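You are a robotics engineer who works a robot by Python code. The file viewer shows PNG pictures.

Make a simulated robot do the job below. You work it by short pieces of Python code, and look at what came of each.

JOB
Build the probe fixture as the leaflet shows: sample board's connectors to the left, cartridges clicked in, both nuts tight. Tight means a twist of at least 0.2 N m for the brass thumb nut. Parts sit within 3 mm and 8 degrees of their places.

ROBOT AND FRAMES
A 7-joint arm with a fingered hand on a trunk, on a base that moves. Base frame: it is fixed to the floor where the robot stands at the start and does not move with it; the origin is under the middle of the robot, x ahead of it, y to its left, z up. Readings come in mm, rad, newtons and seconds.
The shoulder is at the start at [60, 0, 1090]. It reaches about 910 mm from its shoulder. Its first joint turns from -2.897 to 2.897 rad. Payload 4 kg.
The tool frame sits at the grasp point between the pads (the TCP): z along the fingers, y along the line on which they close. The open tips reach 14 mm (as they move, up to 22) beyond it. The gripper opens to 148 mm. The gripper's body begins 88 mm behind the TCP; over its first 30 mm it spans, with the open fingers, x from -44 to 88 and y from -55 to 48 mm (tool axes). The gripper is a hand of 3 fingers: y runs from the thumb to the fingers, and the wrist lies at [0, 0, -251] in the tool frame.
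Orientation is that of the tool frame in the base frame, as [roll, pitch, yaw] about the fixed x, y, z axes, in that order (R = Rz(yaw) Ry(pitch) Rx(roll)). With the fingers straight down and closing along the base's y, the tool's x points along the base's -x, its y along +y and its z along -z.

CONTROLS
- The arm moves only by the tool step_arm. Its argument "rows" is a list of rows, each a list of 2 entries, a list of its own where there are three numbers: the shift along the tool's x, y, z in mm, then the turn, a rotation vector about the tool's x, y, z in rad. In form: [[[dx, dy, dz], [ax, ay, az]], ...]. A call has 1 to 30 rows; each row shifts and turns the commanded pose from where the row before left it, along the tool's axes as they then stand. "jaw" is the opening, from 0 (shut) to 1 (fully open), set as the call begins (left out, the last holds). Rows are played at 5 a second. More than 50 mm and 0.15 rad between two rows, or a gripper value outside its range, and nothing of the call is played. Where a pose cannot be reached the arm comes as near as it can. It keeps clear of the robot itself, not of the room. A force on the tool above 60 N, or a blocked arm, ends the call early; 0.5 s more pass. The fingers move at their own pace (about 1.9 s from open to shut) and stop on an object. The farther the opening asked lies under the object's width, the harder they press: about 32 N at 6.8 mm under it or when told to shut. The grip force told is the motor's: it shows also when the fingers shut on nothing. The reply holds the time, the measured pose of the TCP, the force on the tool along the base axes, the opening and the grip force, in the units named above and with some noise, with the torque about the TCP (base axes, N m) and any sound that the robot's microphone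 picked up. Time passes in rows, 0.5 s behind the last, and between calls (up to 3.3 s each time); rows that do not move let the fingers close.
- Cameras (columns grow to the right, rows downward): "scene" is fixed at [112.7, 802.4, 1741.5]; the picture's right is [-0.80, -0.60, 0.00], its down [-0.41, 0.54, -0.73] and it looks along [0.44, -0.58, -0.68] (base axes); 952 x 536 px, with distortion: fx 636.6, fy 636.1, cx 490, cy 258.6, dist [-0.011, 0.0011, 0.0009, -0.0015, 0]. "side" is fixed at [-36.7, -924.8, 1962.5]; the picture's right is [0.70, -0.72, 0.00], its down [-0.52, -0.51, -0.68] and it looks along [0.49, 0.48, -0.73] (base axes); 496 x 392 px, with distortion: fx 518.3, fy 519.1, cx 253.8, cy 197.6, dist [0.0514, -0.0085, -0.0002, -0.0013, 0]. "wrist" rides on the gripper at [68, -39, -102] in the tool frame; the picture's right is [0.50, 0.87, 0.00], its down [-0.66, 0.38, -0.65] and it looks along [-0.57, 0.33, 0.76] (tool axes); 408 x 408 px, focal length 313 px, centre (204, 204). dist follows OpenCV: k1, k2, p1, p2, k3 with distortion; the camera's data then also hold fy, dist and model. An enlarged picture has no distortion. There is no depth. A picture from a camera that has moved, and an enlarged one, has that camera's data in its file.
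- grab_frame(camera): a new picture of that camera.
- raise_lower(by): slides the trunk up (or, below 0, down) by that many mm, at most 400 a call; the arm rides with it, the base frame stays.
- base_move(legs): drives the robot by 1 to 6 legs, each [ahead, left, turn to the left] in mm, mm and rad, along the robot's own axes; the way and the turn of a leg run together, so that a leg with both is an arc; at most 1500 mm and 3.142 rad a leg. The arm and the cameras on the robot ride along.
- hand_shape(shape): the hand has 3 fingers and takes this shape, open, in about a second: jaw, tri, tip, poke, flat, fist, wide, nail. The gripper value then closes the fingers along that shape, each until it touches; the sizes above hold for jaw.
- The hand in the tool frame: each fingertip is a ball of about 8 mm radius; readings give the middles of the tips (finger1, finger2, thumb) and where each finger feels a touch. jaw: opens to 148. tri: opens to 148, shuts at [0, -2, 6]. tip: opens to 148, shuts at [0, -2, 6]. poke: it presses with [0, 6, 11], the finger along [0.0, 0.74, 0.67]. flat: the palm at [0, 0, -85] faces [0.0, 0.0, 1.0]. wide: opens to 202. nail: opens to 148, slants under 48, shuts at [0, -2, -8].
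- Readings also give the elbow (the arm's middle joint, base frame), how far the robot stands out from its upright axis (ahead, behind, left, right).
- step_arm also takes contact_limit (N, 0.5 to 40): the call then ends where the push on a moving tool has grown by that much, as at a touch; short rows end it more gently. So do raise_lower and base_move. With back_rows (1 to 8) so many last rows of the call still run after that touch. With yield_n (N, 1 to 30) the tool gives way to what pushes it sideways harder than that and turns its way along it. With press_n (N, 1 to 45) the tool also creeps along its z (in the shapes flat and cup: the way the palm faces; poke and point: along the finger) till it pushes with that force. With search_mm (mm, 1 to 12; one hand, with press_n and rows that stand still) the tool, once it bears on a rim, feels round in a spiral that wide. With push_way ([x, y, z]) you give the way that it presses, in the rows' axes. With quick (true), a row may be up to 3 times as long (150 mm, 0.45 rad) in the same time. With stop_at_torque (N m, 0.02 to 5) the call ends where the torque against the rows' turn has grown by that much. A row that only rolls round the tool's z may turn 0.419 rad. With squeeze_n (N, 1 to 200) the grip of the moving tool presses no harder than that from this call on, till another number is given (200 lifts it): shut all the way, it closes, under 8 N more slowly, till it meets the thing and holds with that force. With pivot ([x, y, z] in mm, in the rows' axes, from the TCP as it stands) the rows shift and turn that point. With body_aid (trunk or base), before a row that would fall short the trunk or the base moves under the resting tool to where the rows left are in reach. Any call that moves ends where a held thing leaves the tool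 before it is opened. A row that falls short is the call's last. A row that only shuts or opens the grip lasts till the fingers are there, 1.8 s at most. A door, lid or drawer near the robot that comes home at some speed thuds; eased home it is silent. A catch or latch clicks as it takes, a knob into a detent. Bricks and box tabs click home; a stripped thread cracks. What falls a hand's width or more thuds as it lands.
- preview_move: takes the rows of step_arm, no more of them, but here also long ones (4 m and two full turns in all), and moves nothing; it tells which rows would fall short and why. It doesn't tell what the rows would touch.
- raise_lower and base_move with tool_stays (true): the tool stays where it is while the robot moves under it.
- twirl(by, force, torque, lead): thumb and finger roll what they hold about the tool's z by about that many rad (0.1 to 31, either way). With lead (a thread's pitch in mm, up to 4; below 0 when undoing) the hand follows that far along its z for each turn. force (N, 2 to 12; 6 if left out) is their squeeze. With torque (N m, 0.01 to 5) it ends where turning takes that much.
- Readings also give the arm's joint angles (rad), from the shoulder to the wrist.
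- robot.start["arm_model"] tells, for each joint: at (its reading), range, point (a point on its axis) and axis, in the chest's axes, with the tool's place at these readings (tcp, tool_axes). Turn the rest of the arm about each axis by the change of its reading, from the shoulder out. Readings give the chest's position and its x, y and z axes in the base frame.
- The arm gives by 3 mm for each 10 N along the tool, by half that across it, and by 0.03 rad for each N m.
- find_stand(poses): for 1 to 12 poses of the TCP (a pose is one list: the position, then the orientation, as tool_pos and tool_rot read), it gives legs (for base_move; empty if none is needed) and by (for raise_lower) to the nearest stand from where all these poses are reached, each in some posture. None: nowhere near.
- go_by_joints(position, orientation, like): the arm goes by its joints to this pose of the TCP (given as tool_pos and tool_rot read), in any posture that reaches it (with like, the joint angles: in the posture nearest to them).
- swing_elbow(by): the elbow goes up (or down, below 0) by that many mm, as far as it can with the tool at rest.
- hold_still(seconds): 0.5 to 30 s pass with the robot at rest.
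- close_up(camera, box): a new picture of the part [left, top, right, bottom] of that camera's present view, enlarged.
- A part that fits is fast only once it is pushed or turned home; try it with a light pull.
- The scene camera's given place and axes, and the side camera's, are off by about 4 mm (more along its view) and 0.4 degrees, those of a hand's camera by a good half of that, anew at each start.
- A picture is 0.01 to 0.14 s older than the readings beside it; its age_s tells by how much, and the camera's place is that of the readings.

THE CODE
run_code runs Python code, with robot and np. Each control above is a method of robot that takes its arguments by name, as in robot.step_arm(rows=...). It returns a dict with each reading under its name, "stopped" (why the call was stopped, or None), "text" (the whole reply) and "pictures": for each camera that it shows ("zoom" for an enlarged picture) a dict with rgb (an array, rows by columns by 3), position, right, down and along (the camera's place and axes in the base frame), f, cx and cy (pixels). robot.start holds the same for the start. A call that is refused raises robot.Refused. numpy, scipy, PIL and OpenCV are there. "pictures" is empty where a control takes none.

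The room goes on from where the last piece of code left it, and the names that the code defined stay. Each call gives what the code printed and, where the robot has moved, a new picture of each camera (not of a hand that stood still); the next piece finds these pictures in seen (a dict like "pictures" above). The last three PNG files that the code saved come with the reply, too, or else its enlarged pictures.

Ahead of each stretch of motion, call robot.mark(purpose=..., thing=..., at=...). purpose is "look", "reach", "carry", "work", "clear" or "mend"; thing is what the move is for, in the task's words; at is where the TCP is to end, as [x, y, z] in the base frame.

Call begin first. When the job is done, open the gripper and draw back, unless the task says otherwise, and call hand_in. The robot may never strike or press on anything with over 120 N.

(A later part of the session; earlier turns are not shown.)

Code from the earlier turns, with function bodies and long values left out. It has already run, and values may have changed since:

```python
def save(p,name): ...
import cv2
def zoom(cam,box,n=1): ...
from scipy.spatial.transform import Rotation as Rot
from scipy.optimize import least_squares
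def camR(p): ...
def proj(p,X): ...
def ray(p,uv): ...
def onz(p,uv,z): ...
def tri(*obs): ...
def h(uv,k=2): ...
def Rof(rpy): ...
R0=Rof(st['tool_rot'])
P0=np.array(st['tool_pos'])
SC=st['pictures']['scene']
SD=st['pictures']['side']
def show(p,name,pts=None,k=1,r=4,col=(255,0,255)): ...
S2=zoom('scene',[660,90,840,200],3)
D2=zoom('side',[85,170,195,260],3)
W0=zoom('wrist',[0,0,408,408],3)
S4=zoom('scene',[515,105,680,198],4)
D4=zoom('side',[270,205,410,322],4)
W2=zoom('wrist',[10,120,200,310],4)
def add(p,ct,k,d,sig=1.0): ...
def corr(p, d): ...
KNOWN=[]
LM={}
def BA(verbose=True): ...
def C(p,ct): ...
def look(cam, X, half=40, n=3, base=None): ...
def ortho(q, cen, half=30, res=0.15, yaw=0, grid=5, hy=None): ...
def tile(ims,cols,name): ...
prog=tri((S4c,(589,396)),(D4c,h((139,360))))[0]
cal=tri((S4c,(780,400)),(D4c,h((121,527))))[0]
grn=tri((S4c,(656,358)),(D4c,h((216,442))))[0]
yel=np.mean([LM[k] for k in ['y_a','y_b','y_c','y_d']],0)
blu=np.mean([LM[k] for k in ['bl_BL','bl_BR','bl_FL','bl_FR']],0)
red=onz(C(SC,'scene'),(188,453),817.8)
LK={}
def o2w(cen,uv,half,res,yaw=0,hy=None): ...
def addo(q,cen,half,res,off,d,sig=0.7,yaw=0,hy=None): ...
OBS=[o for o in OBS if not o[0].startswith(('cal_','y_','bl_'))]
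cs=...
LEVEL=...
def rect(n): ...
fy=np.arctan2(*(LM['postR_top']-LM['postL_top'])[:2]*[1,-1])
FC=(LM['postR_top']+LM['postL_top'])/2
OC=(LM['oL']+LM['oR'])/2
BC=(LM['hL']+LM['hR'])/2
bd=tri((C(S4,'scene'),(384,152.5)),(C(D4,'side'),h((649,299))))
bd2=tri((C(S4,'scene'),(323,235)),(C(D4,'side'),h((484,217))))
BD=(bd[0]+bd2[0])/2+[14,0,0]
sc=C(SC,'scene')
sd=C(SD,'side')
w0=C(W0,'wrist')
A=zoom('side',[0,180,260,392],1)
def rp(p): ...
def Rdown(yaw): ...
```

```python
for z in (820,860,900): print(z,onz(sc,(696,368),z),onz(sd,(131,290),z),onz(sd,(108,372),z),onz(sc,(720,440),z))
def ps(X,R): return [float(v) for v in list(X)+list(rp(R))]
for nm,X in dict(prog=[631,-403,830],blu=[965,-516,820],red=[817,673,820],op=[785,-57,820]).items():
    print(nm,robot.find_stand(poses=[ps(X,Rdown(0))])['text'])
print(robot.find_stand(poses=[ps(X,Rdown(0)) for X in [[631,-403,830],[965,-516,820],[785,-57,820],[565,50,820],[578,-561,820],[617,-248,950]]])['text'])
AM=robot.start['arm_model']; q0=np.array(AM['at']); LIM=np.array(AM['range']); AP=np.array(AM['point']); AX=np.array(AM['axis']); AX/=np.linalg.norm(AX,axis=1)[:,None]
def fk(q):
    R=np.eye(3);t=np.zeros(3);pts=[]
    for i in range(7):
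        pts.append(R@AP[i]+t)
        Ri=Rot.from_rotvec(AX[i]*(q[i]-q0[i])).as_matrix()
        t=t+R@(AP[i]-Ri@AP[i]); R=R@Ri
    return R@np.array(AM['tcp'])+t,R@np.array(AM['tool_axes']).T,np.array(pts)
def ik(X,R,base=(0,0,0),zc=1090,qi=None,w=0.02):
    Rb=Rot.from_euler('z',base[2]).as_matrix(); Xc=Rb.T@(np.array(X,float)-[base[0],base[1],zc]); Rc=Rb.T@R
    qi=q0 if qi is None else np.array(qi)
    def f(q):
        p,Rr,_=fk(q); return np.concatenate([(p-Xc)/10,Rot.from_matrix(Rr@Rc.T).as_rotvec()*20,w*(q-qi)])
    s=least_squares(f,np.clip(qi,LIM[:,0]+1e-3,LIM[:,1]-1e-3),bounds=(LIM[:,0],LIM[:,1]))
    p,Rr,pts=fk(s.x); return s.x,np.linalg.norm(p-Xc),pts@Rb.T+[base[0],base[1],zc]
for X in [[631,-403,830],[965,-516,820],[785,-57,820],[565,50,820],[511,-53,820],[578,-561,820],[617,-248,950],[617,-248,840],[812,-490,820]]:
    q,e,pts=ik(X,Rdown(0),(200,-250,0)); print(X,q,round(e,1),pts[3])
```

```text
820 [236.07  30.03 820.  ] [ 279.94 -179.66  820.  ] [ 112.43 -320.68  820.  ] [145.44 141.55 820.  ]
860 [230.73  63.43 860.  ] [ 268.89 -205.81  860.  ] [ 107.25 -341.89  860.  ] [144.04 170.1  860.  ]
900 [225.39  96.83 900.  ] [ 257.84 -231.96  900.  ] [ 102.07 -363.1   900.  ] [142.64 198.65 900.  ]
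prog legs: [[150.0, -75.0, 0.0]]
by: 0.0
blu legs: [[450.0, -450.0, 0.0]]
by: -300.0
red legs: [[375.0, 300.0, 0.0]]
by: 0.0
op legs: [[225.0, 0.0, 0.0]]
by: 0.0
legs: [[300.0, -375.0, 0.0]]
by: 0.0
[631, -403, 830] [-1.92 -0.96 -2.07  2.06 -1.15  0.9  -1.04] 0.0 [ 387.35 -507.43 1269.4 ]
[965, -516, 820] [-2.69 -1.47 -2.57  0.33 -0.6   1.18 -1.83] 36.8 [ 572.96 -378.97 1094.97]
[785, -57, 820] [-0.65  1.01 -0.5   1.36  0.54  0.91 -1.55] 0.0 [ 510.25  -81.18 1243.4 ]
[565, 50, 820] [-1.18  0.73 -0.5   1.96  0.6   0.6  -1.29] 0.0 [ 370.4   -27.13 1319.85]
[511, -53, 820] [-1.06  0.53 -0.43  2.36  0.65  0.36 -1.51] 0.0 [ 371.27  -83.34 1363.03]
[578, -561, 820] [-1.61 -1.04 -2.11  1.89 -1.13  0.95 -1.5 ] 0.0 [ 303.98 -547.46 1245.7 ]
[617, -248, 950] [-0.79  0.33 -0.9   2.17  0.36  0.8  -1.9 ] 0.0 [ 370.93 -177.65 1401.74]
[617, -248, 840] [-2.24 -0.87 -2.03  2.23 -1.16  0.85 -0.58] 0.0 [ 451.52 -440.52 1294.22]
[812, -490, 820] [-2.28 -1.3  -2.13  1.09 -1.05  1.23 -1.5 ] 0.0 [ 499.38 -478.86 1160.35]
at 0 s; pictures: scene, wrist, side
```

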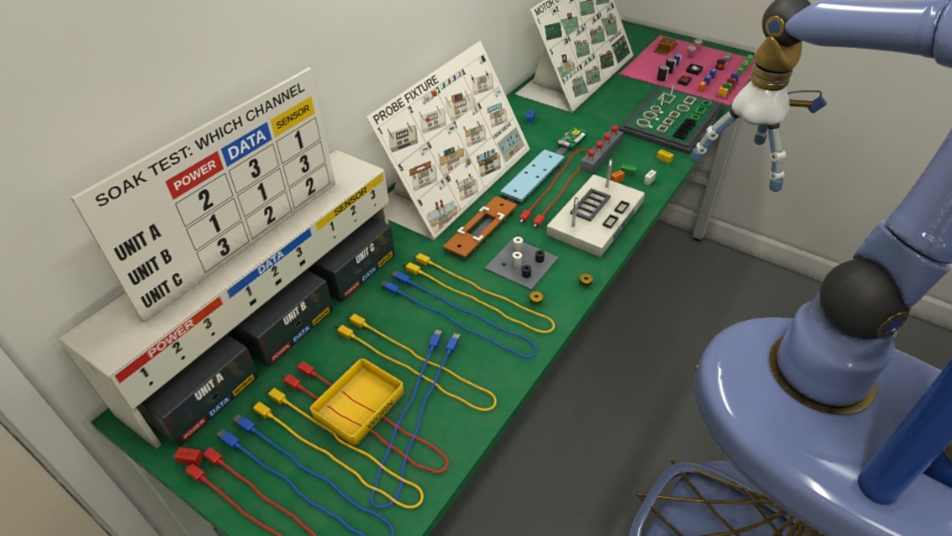

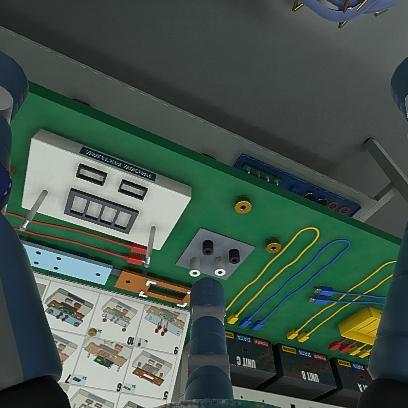

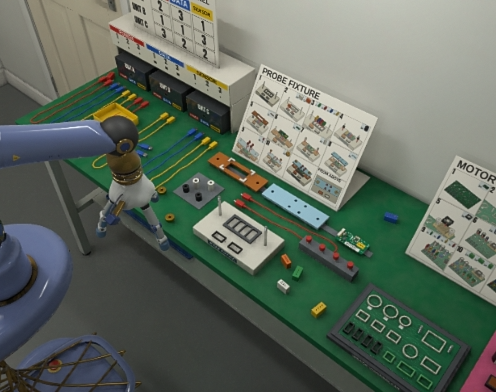

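```python
A1=C(zoom('scene',[560,280,952,536],1),'scene'); A2=C(zoom('side',[0,180,260,392],1),'side')
s_out=[(545,80),(480,78),(420,92),(375,128),(350,180),(346,230),(362,290),(400,355),(450,412),(520,475),(600,530)]
d_out=[(30,160),(110,160),(180,180),(235,230),(262,300),(255,380),(220,455),(160,530),(90,595),(10,650)]
for z in (840,880,920):
    print(z); print(np.array([onz(A1,u,z)[:2] for u in s_out]).round().tolist()); print(np.array([onz(A2,h(u),z)[:2] for u in d_out]).round().tolist())
for z in (200,300,400):
    print(z,[onz(A1,u,z)[:2].round() for u in [(297,378),(224,446)]],[onz(A2,h(u),z)[:2].round() for u in [(349,558),(455,624),(513,740)]])
show(A1,'a.png',[[60,0,928],[60,0,1090],[200,0,880],[230,0,880]])
```

```text
840
[[139.0, -167.0], [186.0, -135.0], [223.0, -86.0], [239.0, -23.0], [233.0, 42.0], [215.0, 91.0], [182.0, 136.0], [136.0, 172.0], [90.0, 194.0], [33.0, 210.0], [-23.0, 216.0]]
[[169.0, 231.0], [212.0, 187.0], [239.0, 131.0], [242.0, 58.0], [220.0, -12.0], [179.0, -68.0], [130.0, -103.0], [72.0, -125.0], [16.0, -134.0], [-38.0, -132.0]]
880
[[137.0, -124.0], [183.0, -93.0], [218.0, -47.0], [233.0, 13.0], [228.0, 76.0], [211.0, 123.0], [179.0, 166.0], [135.0, 200.0], [91.0, 221.0], [37.0, 237.0], [-17.0, 242.0]]
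[[162.0, 190.0], [203.0, 147.0], [229.0, 93.0], [232.0, 23.0], [211.0, -44.0], [171.0, -98.0], [124.0, -132.0], [68.0, -153.0], [14.0, -162.0], [-38.0, -161.0]]
920
[[136.0, -81.0], [180.0, -52.0], [213.0, -8.0], [228.0, 50.0], [222.0, 109.0], [206.0, 154.0], [176.0, 195.0], [134.0, 228.0], [92.0, 248.0], [40.0, 263.0], [-11.0, 268.0]]
[[154.0, 148.0], [194.0, 108.0], [219.0, 55.0], [222.0, -12.0], [202.0, -77.0], [164.0, -129.0], [118.0, -162.0], [64.0, -182.0], [12.0, -190.0], [-38.0, -189.0]]
200 [array([ 245., -164.]), array([276., -28.])] [array([250., 166.]), array([282.,  30.]), array([ 249., -106.])]
300 [array([ 236., -102.]), array([266.,  26.])] [array([234., 104.]), array([264., -24.]), array([ 233., -153.])]
400 [array([228., -39.]), array([255.,  79.])] [array([218.,  42.]), array([246., -79.]), array([ 217., -199.])]
at 0 s; pictures: a.png
```

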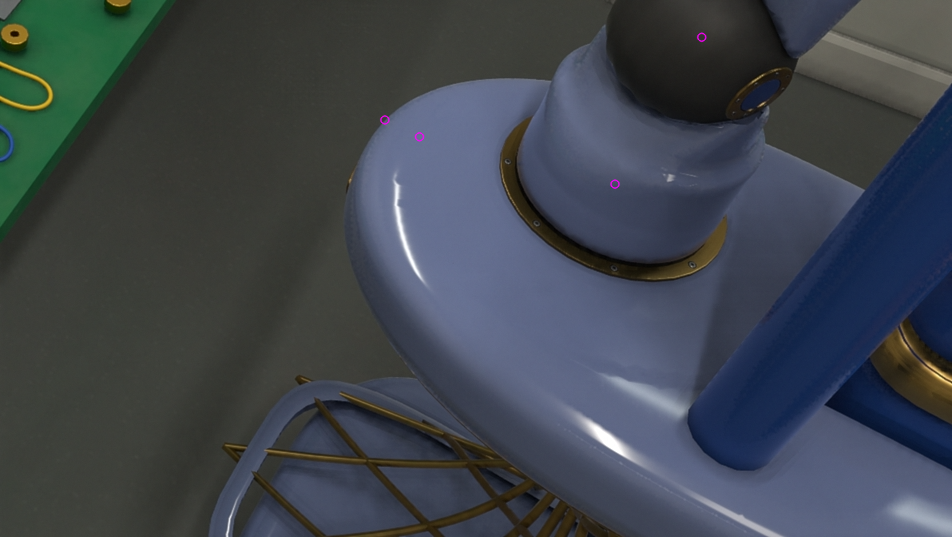

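```python
E1=look('scene',[560,-420,801],130,2); E2=look('side',[560,-420,801],130,2)
tile([ortho(q,[570,-420,801],110,0.4,0,10,hy=120) for q in (E1,E2)],2,'a.png')
R1=look('scene',rect('red')[0],90,3); R2=look('side',rect('red')[0],110,3)
show(R1,'b.png'); show(R2,'c.png',None,2)
```

```text
at 0 s; pictures: a.png, b.png, c.png
```

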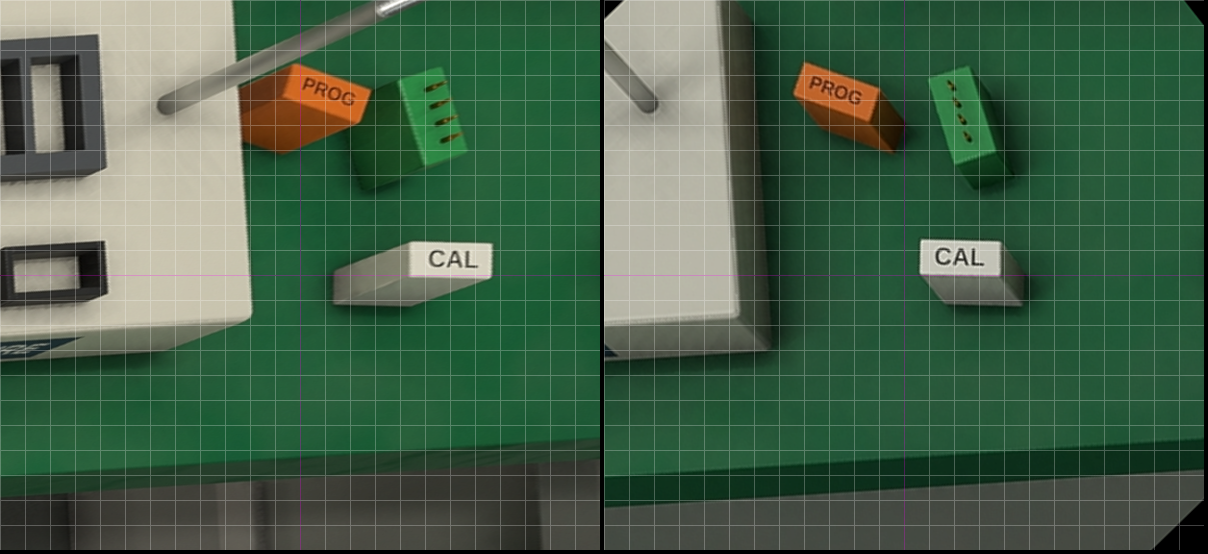

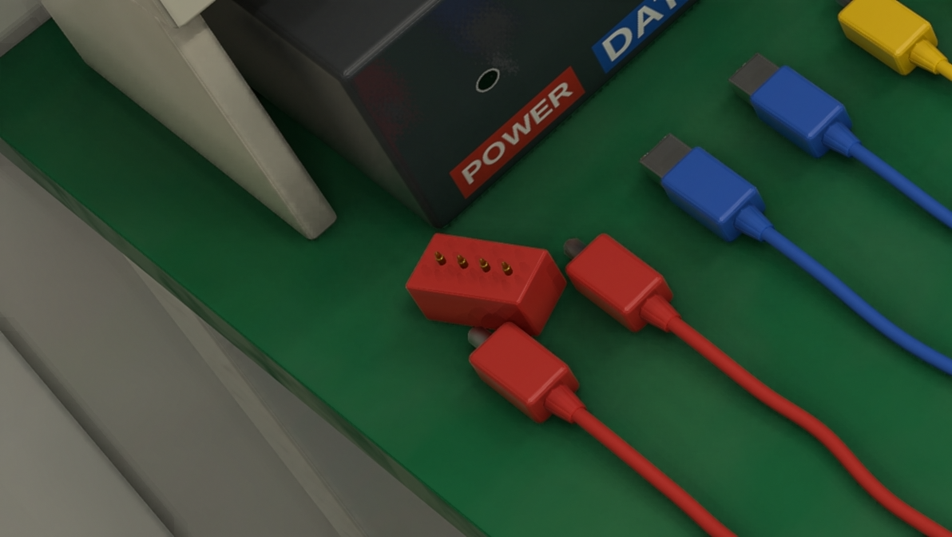

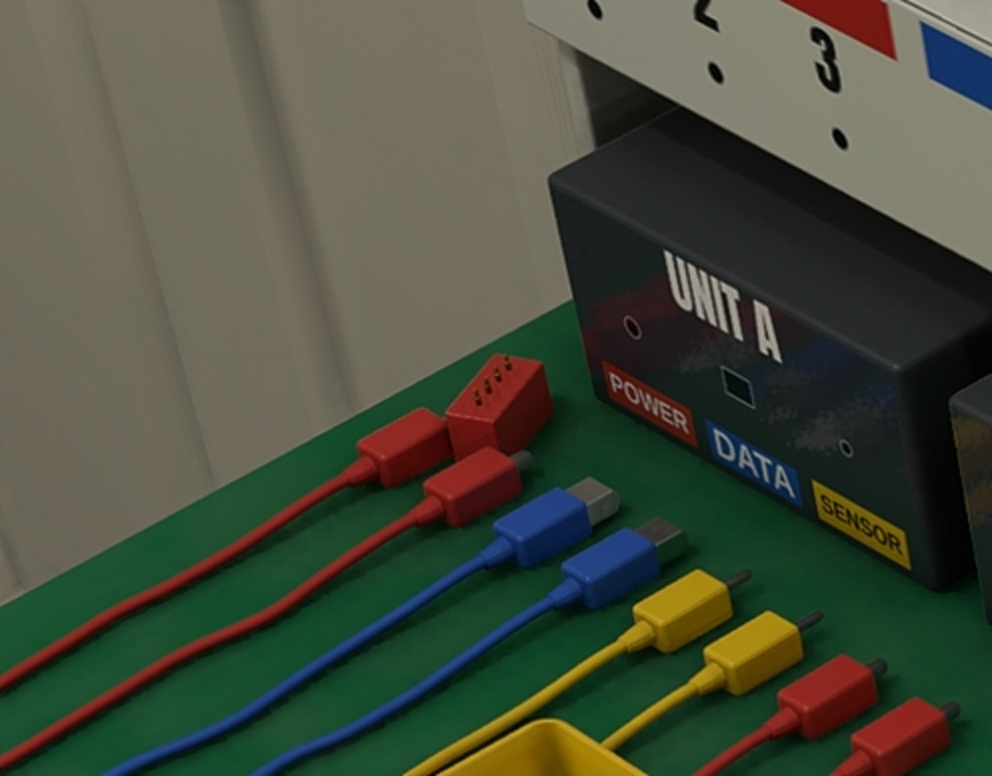

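```python
from scipy.spatial.transform import Slerp
LAST=dict(robot.start); LOG=[]
def upd(r,pr=True):
    LAST.update({k:v for k,v in r.items() if k!='pictures'}); LOG.append({k:v for k,v in r.items() if k!='pictures'})
    if pr:
        print('t',r.get('time'),'stop',r['stopped'],'pos',r.get('tool_pos'),'rot',r.get('tool_rot'),'F',r.get('wrist_force'),'T',r.get('ft_torque'),'w',r.get('gripper_width'),'g',r.get('grip_force'))
        known={'stopped','text','time','tool_pos','tool_rot','wrist_force','ft_torque','gripper_width','grip_force','shape','elbow','trunk travel left (down, up)','robot x, y, heading','stands out','chest position','chest axes','pictures'}
        print('   ',{k:v for k,v in r.items() if k not in known})
        ex=[l for l in r['text'].split('\n') if l.split(':')[0] not in r]
        if ex: print('   ',ex)
    return r
def cur(): return np.array(LAST['tool_pos'],float),Rof(LAST['tool_rot'])
def rows_of(p,R,poses):
    rows=[]
    for p2,R2 in poses:
        rows.append([[float(v) for v in R.T@(p2-p)],[float(v) for v in Rot.from_matrix(R.T@R2).as_rotvec()]]); p,R=p2,R2
    return rows
def path(p,R,wps,vmax=40,wmax=0.13,blend=25,v0=10,v1=8,acc=12):
    # smooth rows through waypoints (pos,R); corners rounded
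    P=[np.array(p,float)]+[np.array(w[0],float) for w in wps]; Rs=[R]+[w[1] for w in wps]
    L=[max(np.linalg.norm(P[i+1]-P[i]),Rot.from_matrix(Rs[i].T@Rs[i+1]).magnitude()*vmax/wmax,1e-3) for i in range(len(wps))]
    S=np.concatenate([[0],np.cumsum(L)]); sl=Slerp(S,Rot.from_matrix(Rs))
    def lin(s): return np.array([np.interp(s,S,[q[k] for q in P]) for k in range(3)])
    def at(s):
        for i in range(1,len(S)-1):
            b=min(blend,L[i-1]/2,L[i]/2)
            if abs(s-S[i])<b:
                t=(s-S[i]+b)/(2*b); return (1-t)**2*lin(S[i]-b)+2*t*(1-t)*P[i]+t*t*lin(S[i]+b)
        return lin(s)
    n=1
    while True:
        k=np.arange(n); v=np.minimum(np.minimum(v0+acc*k,v1+acc*(n-1-k)),vmax).astype(float)
        if v.sum()>=S[-1]: break
        n+=1
    ss=np.minimum(np.cumsum(v)*S[-1]/v.sum(),S[-1])
    return [(at(s),sl(s).as_matrix()) for s in ss]
def go(wps,jaw=None,still=0,start=None,dry=False,pr=True,**kw):
    pk={k:kw.pop(k) for k in ('vmax','wmax','blend','v0','v1','acc') if k in kw}
    p,R=start or cur(); rows=rows_of(p,R,path(p,R,wps,**pk))+[[[0,0,0],[0,0,0]]]*still
    if dry: print(len(rows),robot.preview_move(rows=rows[:30])['text']); return rows
    while rows:
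        a=dict(kw); 
        if jaw is not None: a['jaw']=float(jaw)
        r=upd(robot.step_arm(rows=rows[:30],**a),pr); rows=rows[30:]
        if r['stopped']: break
    return r
def D(deg): return Rdown(np.radians(deg))
PROG=rect('prog')[0]
robot.mark(purpose='reach',thing='orange PROG module',at=[627,-401,823])
r=upd(robot.base_move(legs=[[220,-370,0]])); print(r['text'])
go([([627,-401.5,935],D(-49.6))],dry=True)
```

```text
t 2.7 stop None pos [536.5, -607.3, 1090.6] rot [3.141, 0.003, 3.14] F [-0.1, 0.0, 0.3] T [-0.02, 0.01, 0.02] w 147.8 g 0.1
    {'fingertips': [[70.0, 41.5, 5.9], [-71.5, 41.2, 6.2], [-0.1, -82.5, 5.5]], 'joint angles': [-0.988, -0.419, -1.407, 1.951, -0.431, 1.288, -1.848]}
time: 2.7
tool_pos: [536.5, -607.3, 1090.6]
tool_rot: [3.141, 0.003, 3.14]
wrist_force: [-0.1, 0.0, 0.3]
ft_torque: [-0.02, 0.01, 0.02]
gripper_width: 147.8
grip_force: 0.1
shape: jaw
fingertips: [[70.0, 41.5, 5.9], [-71.5, 41.2, 6.2], [-0.1, -82.5, 5.5]]
joint angles: [-0.988, -0.419, -1.407, 1.951, -0.431, 1.288, -1.848]
elbow: [235.5, -505.8, 1400.5]
trunk travel left (down, up): [-525.0, 65.0]
robot x, y, heading: [216.7, -377.1, -0.004]
stands out: [404.0, 351.0, 308.0, 322.0]
chest position: [216.7, -374.6, 1089.8]
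chest axes: [[1.0, -0.0015, 0.0001], [0.0015, 1.0, -0.0003], [-0.0001, 0.0003, 1.0]]
10 every row is in reach
fingertips at the last pose, as now bent (base frame): [[613.0, -321.0, 929.0], [705.0, -429.0, 929.0], [566.0, -455.0, 929.0]]
at 3 s; pictures: scene, wrist, side
```

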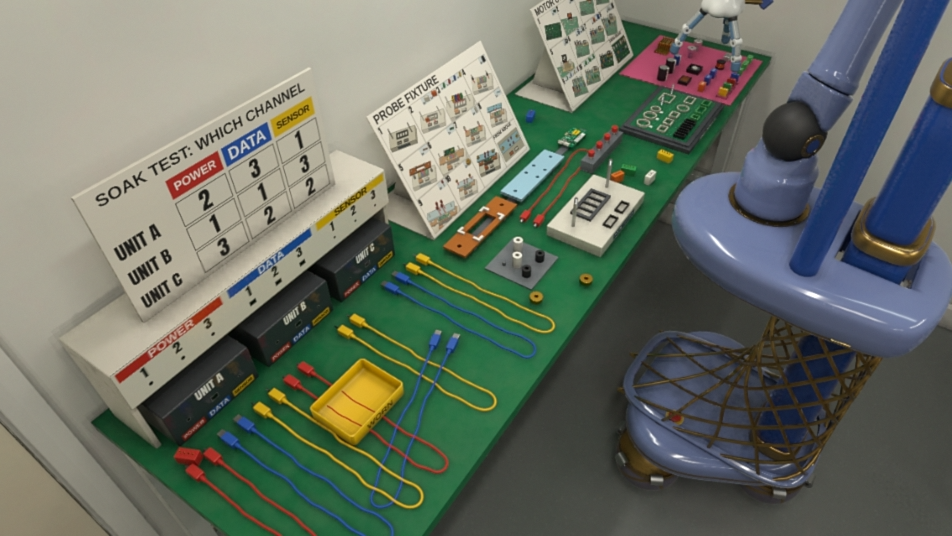

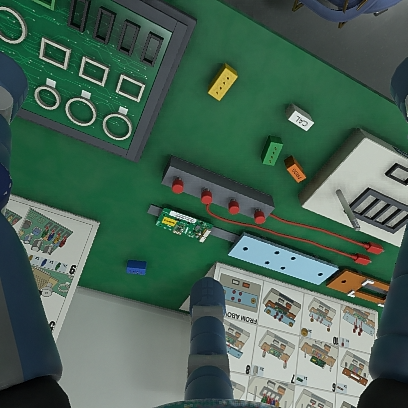

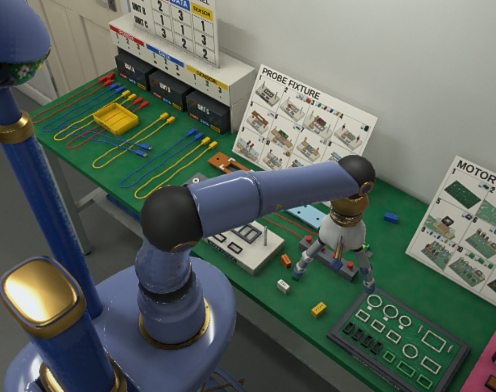

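```python
def wz(box,n=3):
    p=zoom('wrist',box,n); q=C(p,'wrist'); q['raw']=p; q['ct']='wrist'; return q
WA=wz([230,90,408,268]); WB=wz([110,150,290,330]); WC=wz([220,200,400,380]); WD=wz([180,40,330,190])
go([([627,-401.5,935],D(-49.6))],jaw=0.22)
def crops(qs,names,fn,half=8,res=0.1,cols=7):
    ims=[];meta=[]
    for n in names:
        for q in qs:
            uv=proj(q,LM[n])[0]; H,W=q['rgb'].shape[:2]
            if 10<uv[0]<W-10 and 10<uv[1]<H-10:
                im=ortho(q,LM[n],half,res,0,100); cv2.putText(im,n,(2,12),0,.45,(255,255,0),1); ims.append(im); meta.append((n,q,LM[n].copy())); break
    tile(ims,cols,fn); return meta
MA=crops([WA,WC,WB,WD],['hL','hR','h1','h2','h3','h4','oR','postR_top','fr_BR','fr_FR','p1','p2','p3','p4']+[f'{n}{i}' for n in('prog','cal','grn','yel','blu') for i in range(4)],'a.png')
```

```text
t 5.1 stop None pos [626.4, -400.4, 934.8] rot [-3.136, 0.0, 2.274] F [-0.6, 0.6, -0.3] T [0.04, -0.01, 0.03] w 30.5 g 0.0
    {'fingertips': [[12.5, 7.6, 3.2], [-13.0, 7.0, 3.0], [0.5, -22.2, 3.9]], 'joint angles': [-2.19, -0.405, -2.124, 2.201, -0.499, 0.787, -0.309], "joints allow a turn about the tool's z of": [3.491, -3.316]}
at 5 s; pictures: scene, wrist, side, a.png
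```

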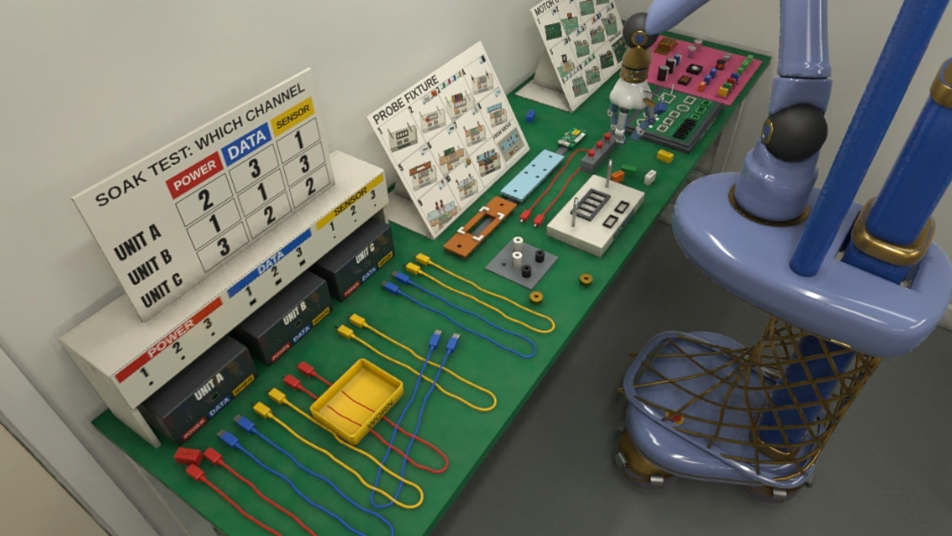

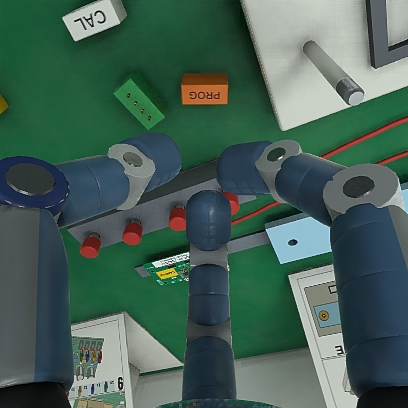

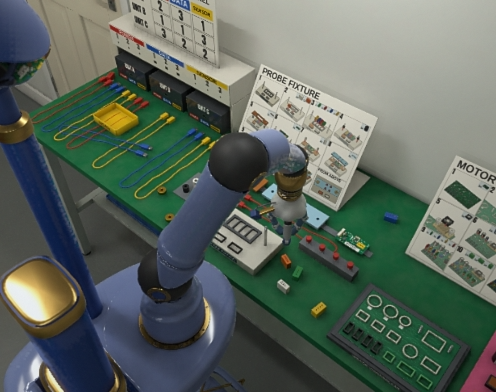

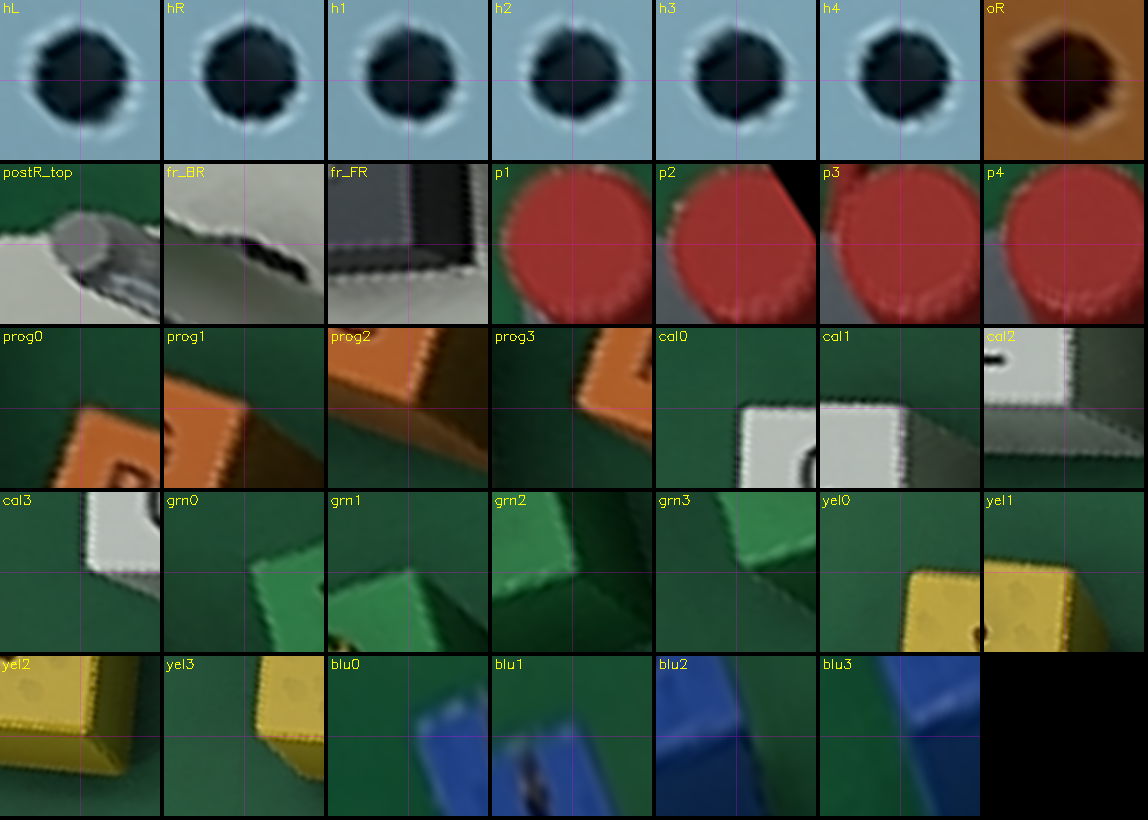

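```python
print(LAST['text'])
def tipsw():
    p,R=cur(); return p+np.array(LAST['fingertips'])@R.T
p,R=cur()
H1=look('scene',p+[0,0,40],75,3); H2=look('side',p+[0,0,40],75,3)
show(H1,'a.png',tipsw()); show(H2,'b.png',tipsw(),2)
H3=wz([110,60,310,260]); show(H3,'c.png',np.vstack([tipsw(),[LM[f'prog{i}'] for i in range(4)],[LM[f'grn{i}'] for i in range(4)]]),2.5)
WE=wz([280,0,408,128]); WF=wz([50,0,240,190]); WG=wz([60,190,320,300])
```

```text
time: 5.1
tool_pos: [626.4, -400.4, 934.8]
tool_rot: [-3.136, 0.0, 2.274]
wrist_force: [-0.6, 0.6, -0.3]
ft_torque: [0.04, -0.01, 0.03]
gripper_width: 30.5
grip_force: 0.0
shape: jaw
fingertips: [[12.5, 7.6, 3.2], [-13.0, 7.0, 3.0], [0.5, -22.2, 3.9]]
joint angles: [-2.19, -0.405, -2.124, 2.201, -0.499, 0.787, -0.309]
elbow: [387.7, -478.4, 1389.8]
joints allow a turn about the tool's z of: [3.491, -3.316]
trunk travel left (down, up): [-525.0, 65.0]
robot x, y, heading: [216.5, -376.7, -0.004]
stands out: [470.0, 351.0, 308.0, 307.0]
chest position: [216.5, -374.4, 1089.8]
chest axes: [[1.0, -0.0015, 0.0001], [0.0015, 1.0, 0.0], [-0.0001, 0.0, 1.0]]
at 5 s; pictures: a.png, b.png, c.png
```

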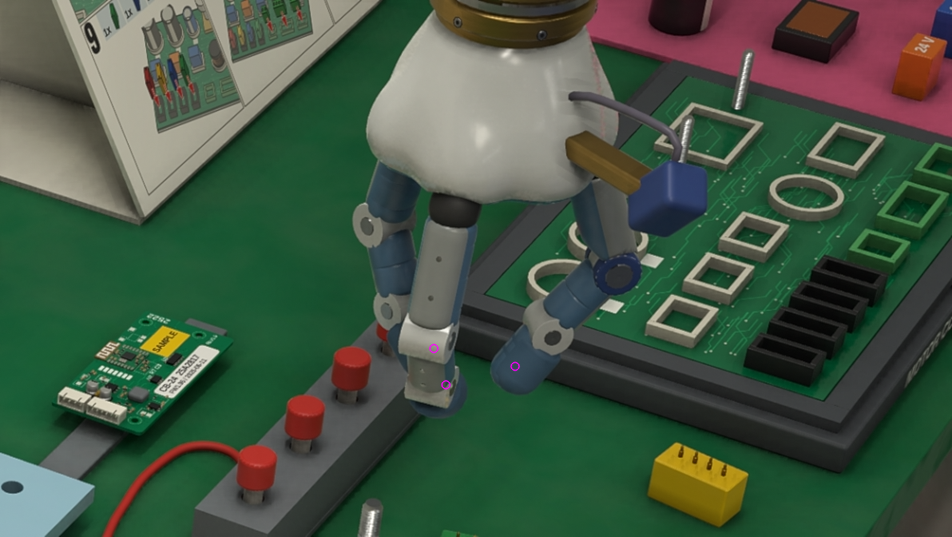

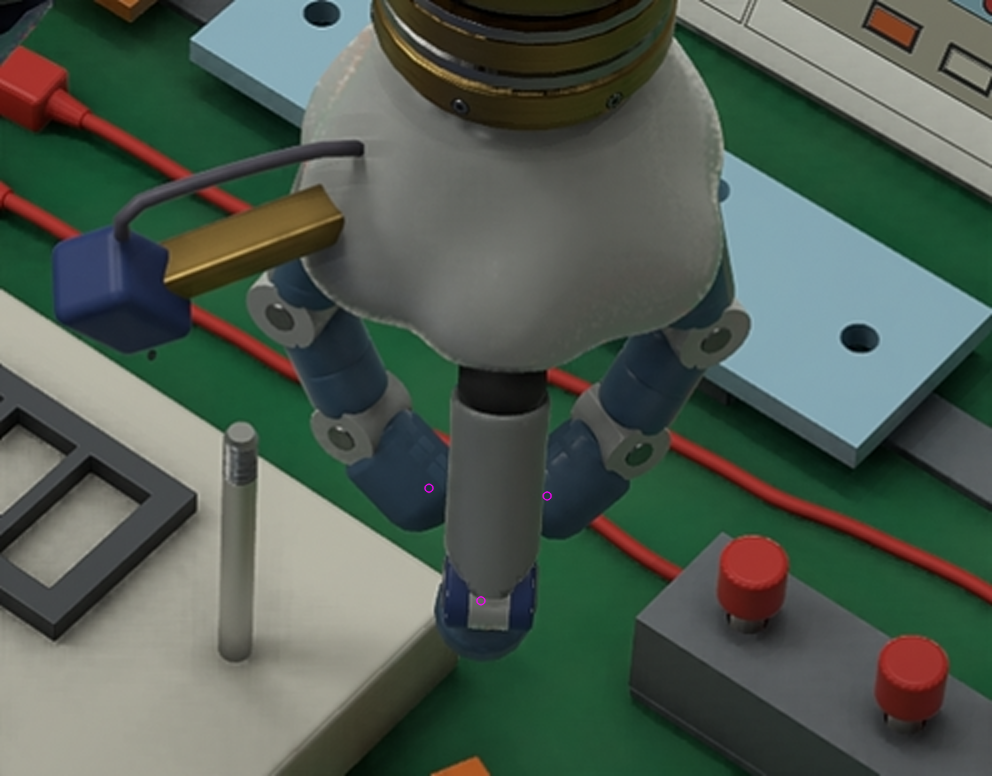

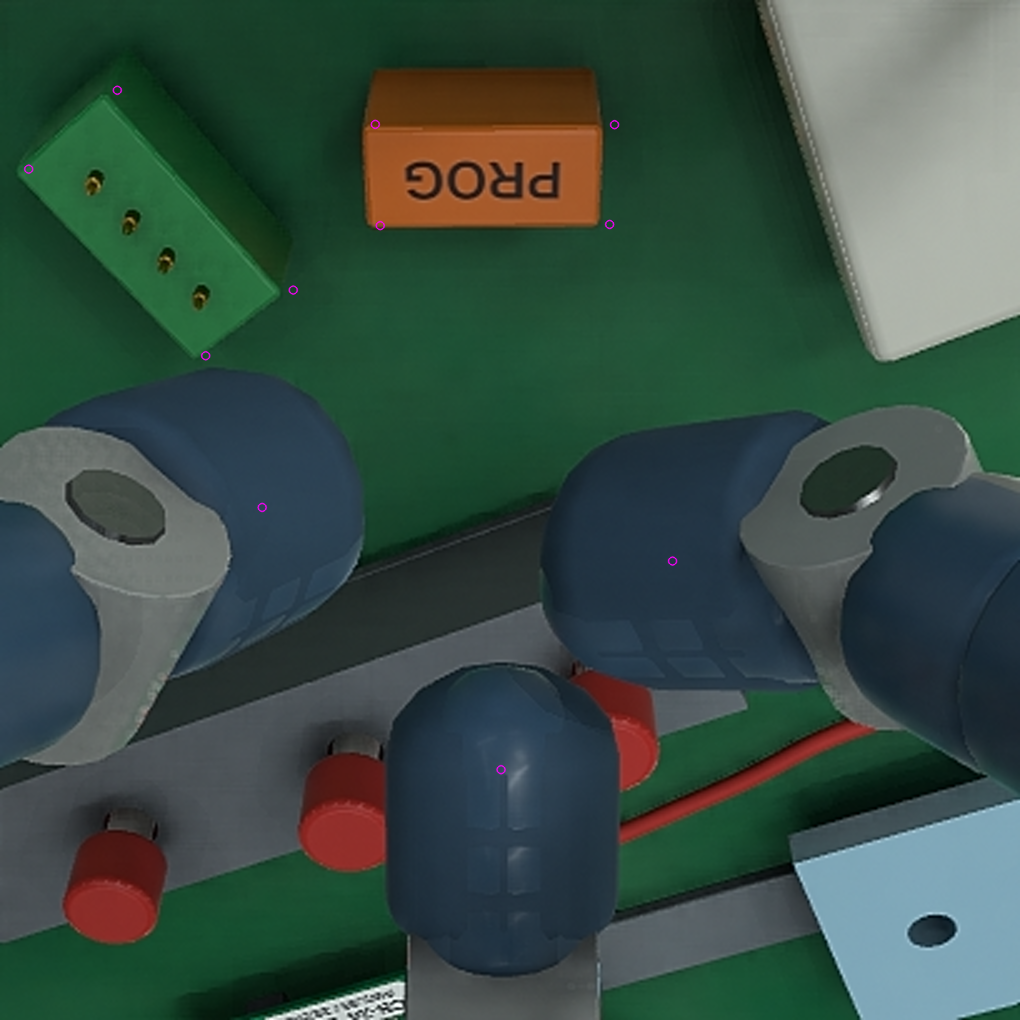

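```python
def addcrops(meta,offs,half=8,res=0.1,sig=0.6):
    for n,q,X in meta:
        if n in offs:
            du,dv=offs[n]; Xo=X+np.array([-dv*res,-du*res,0]); OBS.append((n,q['raw'],q['ct'],tuple(proj(q,Xo)[0]),sig))
addcrops(MA,dict(hL=(1,-3),hR=(7,-6),h1=(3,-5),h2=(4,-5),h3=(4,-5),h4=(5,-5),oR=(2,-2),postR_top=(0,-3),fr_FR=(5,0),prog0=(4,-1),prog1=(5,-4),prog2=(7,-4),prog3=(5,-4),cal0=(5,-1),cal1=(5,-3),cal2=(7,-3),cal3=(7,-1),grn0=(7,-4),grn1=(5,-3),grn2=(5,-1),grn3=(8,-4),yel0=(10,-2),yel1=(9,-4),yel2=(6,-3),yel3=(12,-2),blu0=(8,-14),blu1=(4,-15),blu2=(6,-12),blu3=(14,-11)))
MB=crops([H3,WE,WF,WG],['hR','postR_top','fr_BR','p1','p2','p3','p4']+[f'{n}{i}' for n in('prog','cal','grn') for i in range(4)],'a.png')
```

```text
at 5 s; pictures: a.png
```

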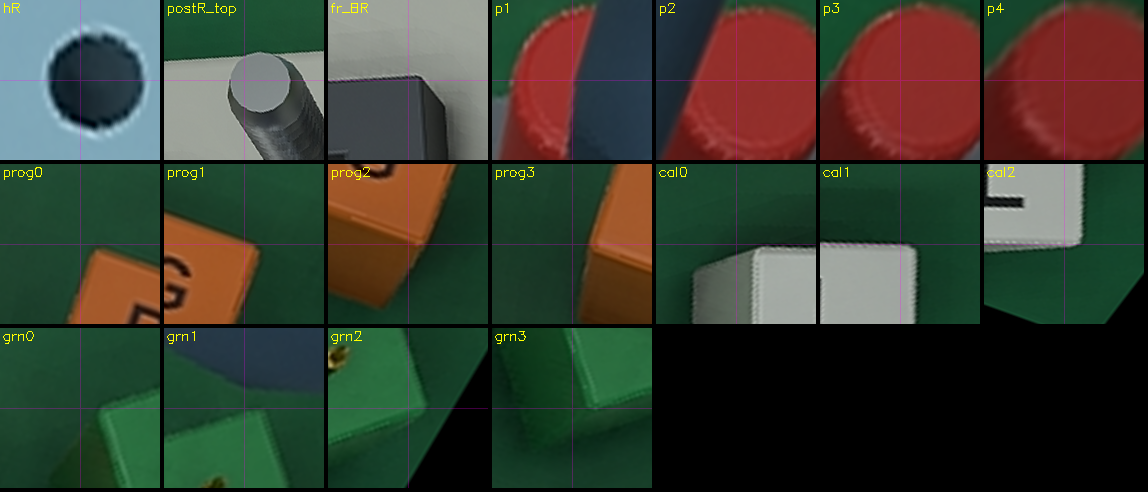

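```python
addcrops(MB,dict(hR=(16,1),postR_top=(15.5,3),fr_BR=(12,-4),prog0=(17,3),prog1=(16,5),prog2=(14,-1),prog3=(21,0),cal0=(19,3),cal1=(17,1),cal2=(18,0),grn0=(21,1),grn1=(19,0),grn2=(19,-2),grn3=(21,0)),sig=0.9)
KNOWN.append((H1['raw'],'scene',(517,366),tipsw()[2],1.0))
KNOWN.append((H2['raw'],'side',h((486,603)),tipsw()[2],1.2))
KNOWN.append((H3['raw'],'wrist',h((503,775),2.5),tipsw()[1],0.7))
BA()
for n in cs: print(n,*rect(n))
for n in ['postL_top','postR_top','postL_base','fr_FL','n1','n2','g_FL']: print(n,LM[n])
H3=C(H3['raw'],'wrist')|{'raw':H3['raw'],'ct':'wrist'}; show(H3,'c.png',np.vstack([tipsw(),[LM[f'prog{i}'] for i in range(4)],[LM[f'grn{i}'] for i in range(4)]]),2.5)
for L in LOG[-1:]:
    p_,R_,_=fk(np.array(L['joint angles'])); Rc=np.array(L['chest axes']).T
    print(Rc@p_+L['chest position'],rp(Rc@R_)*1000,L['tool_pos'],L['tool_rot'])
```

```text
rms 0.3992917836742487 []
scene [ 0.98 -1.15  3.33  7.84  0.9  -3.67]
side [ 1.26 -0.13 -1.3  -2.15 -2.24 -1.16]
wrist [-1.19 -1.5   0.28 -1.6   4.61 -1.03]
sd [0.76 0.73 0.76]
prog [ 630.54 -403.66  822.1 ] 31.5609853040181 13.580349242200803 -109.65081486682037
cal [ 565.16 -452.14  822.12] 31.79878560707196 13.757821406918476 -91.52206849671838
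grn [ 623.82 -450.97  817.75] 35.310844445510575 17.22977053908256 -162.72697860292976
yel [ 577.27 -561.8   817.75] 35.72807329154912 17.744271237179287 174.4749250647532
blu [ 964.64 -517.64  817.76] 35.20284759952239 17.589706036027277 -70.57502690464545
red [817.64 672.86 817.75] 35.11086463986143 17.327898013630808 -151.98383456110918
postL_top [ 611.74 -163.31  906.82]
postR_top [ 622.3  -332.78  906.75]
postL_base [ 611.7  -163.32  829.13]
fr_FL [ 587.98 -198.09  835.02]
n1 [511.15 -53.01 814.79]
n2 [564.86  50.29 814.78]
g_FL [590.07  29.81 801.93]
[ 626.63 -400.19  934.59] [-3136.91     1.46  2274.26] [626.4, -400.4, 934.8] [-3.136, 0.0, 2.274]
at 5 s; pictures: c.png
```

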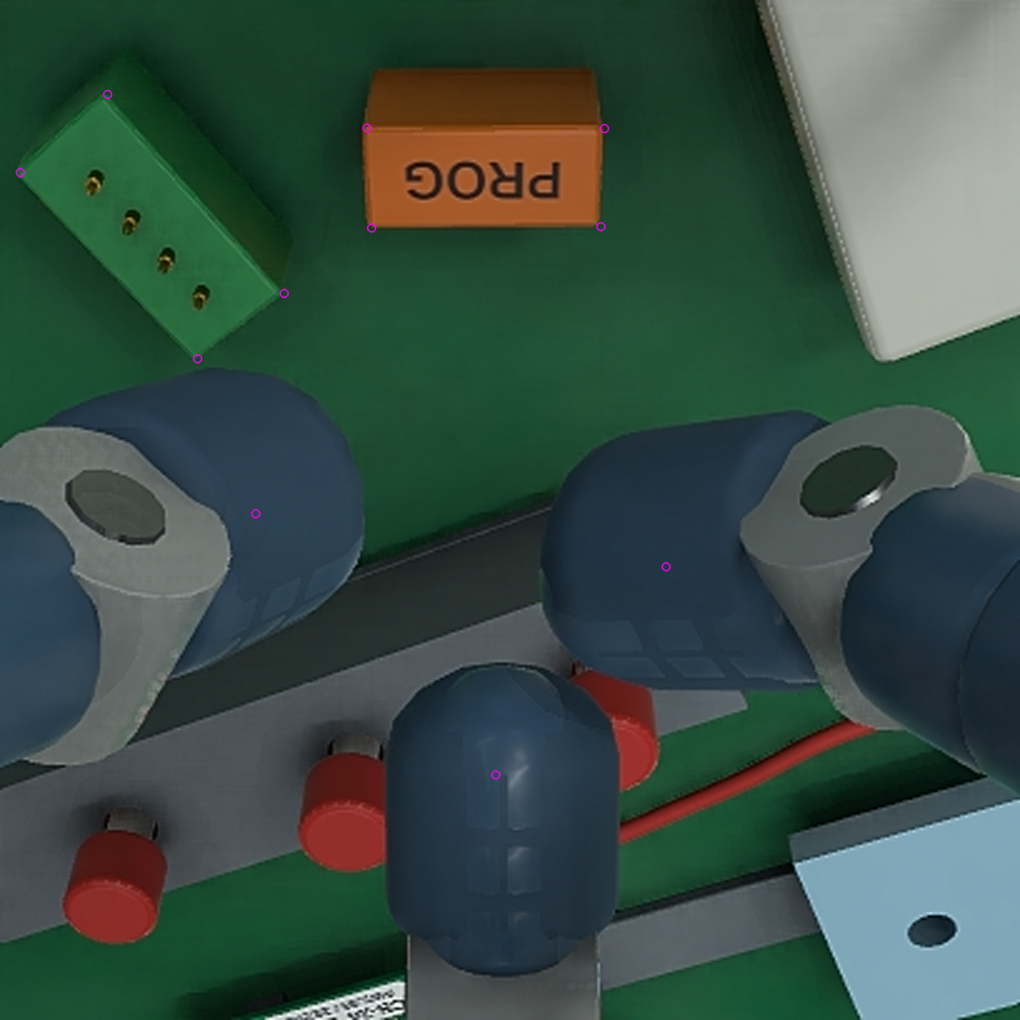

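```python
r=upd(robot.hold_still(seconds=0.5)); print(r['text'])
```

```text
t 5.6 stop None pos [626.4, -400.4, 934.8] rot [-3.138, 0.0, 2.277] F [0.2, 0.3, -0.2] T [-0.01, -0.01, 0.0] w 33.1 g 0.0
    {'mean force': [-0.14, 0.0, 0.3], 'fingertips': [[19.9, 12.2, 5.0], [-20.7, 12.4, 5.7], [0.5, -24.2, 4.5]], 'joint angles': [-2.189, -0.405, -2.122, 2.201, -0.497, 0.787, -0.311]}
time: 5.6
tool_pos: [626.4, -400.4, 934.8]
tool_rot: [-3.138, 0.0, 2.277]
wrist_force: [0.2, 0.3, -0.2]
mean force: [-0.14, 0.0, 0.3]
ft_torque: [-0.01, -0.01, 0.0]
gripper_width: 33.1
grip_force: 0.0
shape: jaw
fingertips: [[19.9, 12.2, 5.0], [-20.7, 12.4, 5.7], [0.5, -24.2, 4.5]]
joint angles: [-2.189, -0.405, -2.122, 2.201, -0.497, 0.787, -0.311]
elbow: [387.7, -478.4, 1389.8]
trunk travel left (down, up): [-525.0, 65.0]
robot x, y, heading: [216.5, -376.7, -0.004]
stands out: [474.0, 351.0, 308.0, 307.0]
chest position: [216.7, -374.5, 1089.8]
chest axes: [[1.0, -0.0015, -0.0001], [0.0015, 1.0, 0.0], [0.0001, 0.0, 1.0]]
at 6 s; pictures: scene, wrist, side
```

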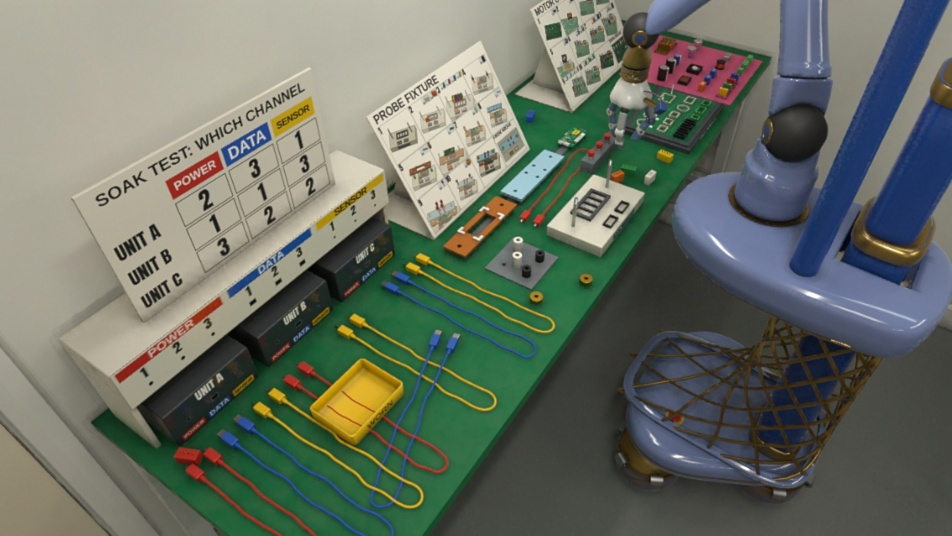

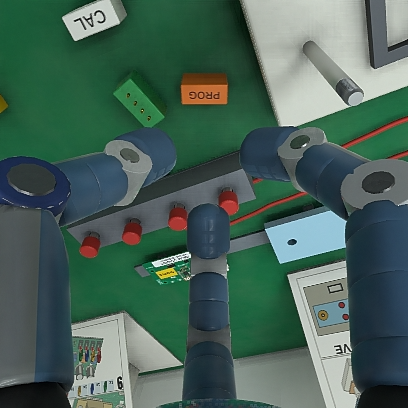

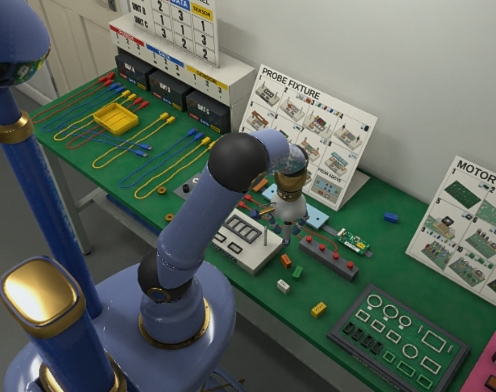

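```python
p,R=cur()
def toT(X,pr=None):
    p,R=pr or cur(); return (np.array(X)-p)@R
def onplane(q,uv,P,n):
    o,d=ray(q,uv); return o+d*((P-o)@n)/(d@n)
# earlier picture (thumb at r=22): joint caps lie about 9.5 mm off the finger plane
for nm,uv in dict(knuckle=(616,273),distal=(549,337)).items():
    n=R[:,0]*np.sign(R[:,0]@(H1['position']-p)); print(nm,toT(onplane(H1,uv,p+9.5*n,n)))
S2c=C(S2,'scene')
for nm,uv in dict(base=(398,120),knuckle=(294,223),distal=(241,294)).items():
    u=R0@np.array([-np.cos(np.pi/6),.5,0]); n=np.cross(u,R0[:,2]); n*=np.sign(n@(S2c['position']-P0))
    X=onplane(S2c,uv,P0+(0 if nm=='base' else 9.5)*n,n); print('open',nm,(X-P0)@u,(X-P0)@R0[:,2])
H1=look('scene',p+[0,0,40],70,3); show(H1,'a.png',tipsw())
H3=wz([100,100,310,310]); show(H3,'c.png',tipsw(),2.5)
```

```text
knuckle [  9.5  -51.95 -41.72]
distal [  9.5  -30.52 -14.59]
open base 40.29064474265052 -83.20607715777767
open knuckle 68.23648142113377 -44.91391240572856
open distal 79.85987043735788 -13.770286208913008
at 6 s; pictures: a.png, c.png
```

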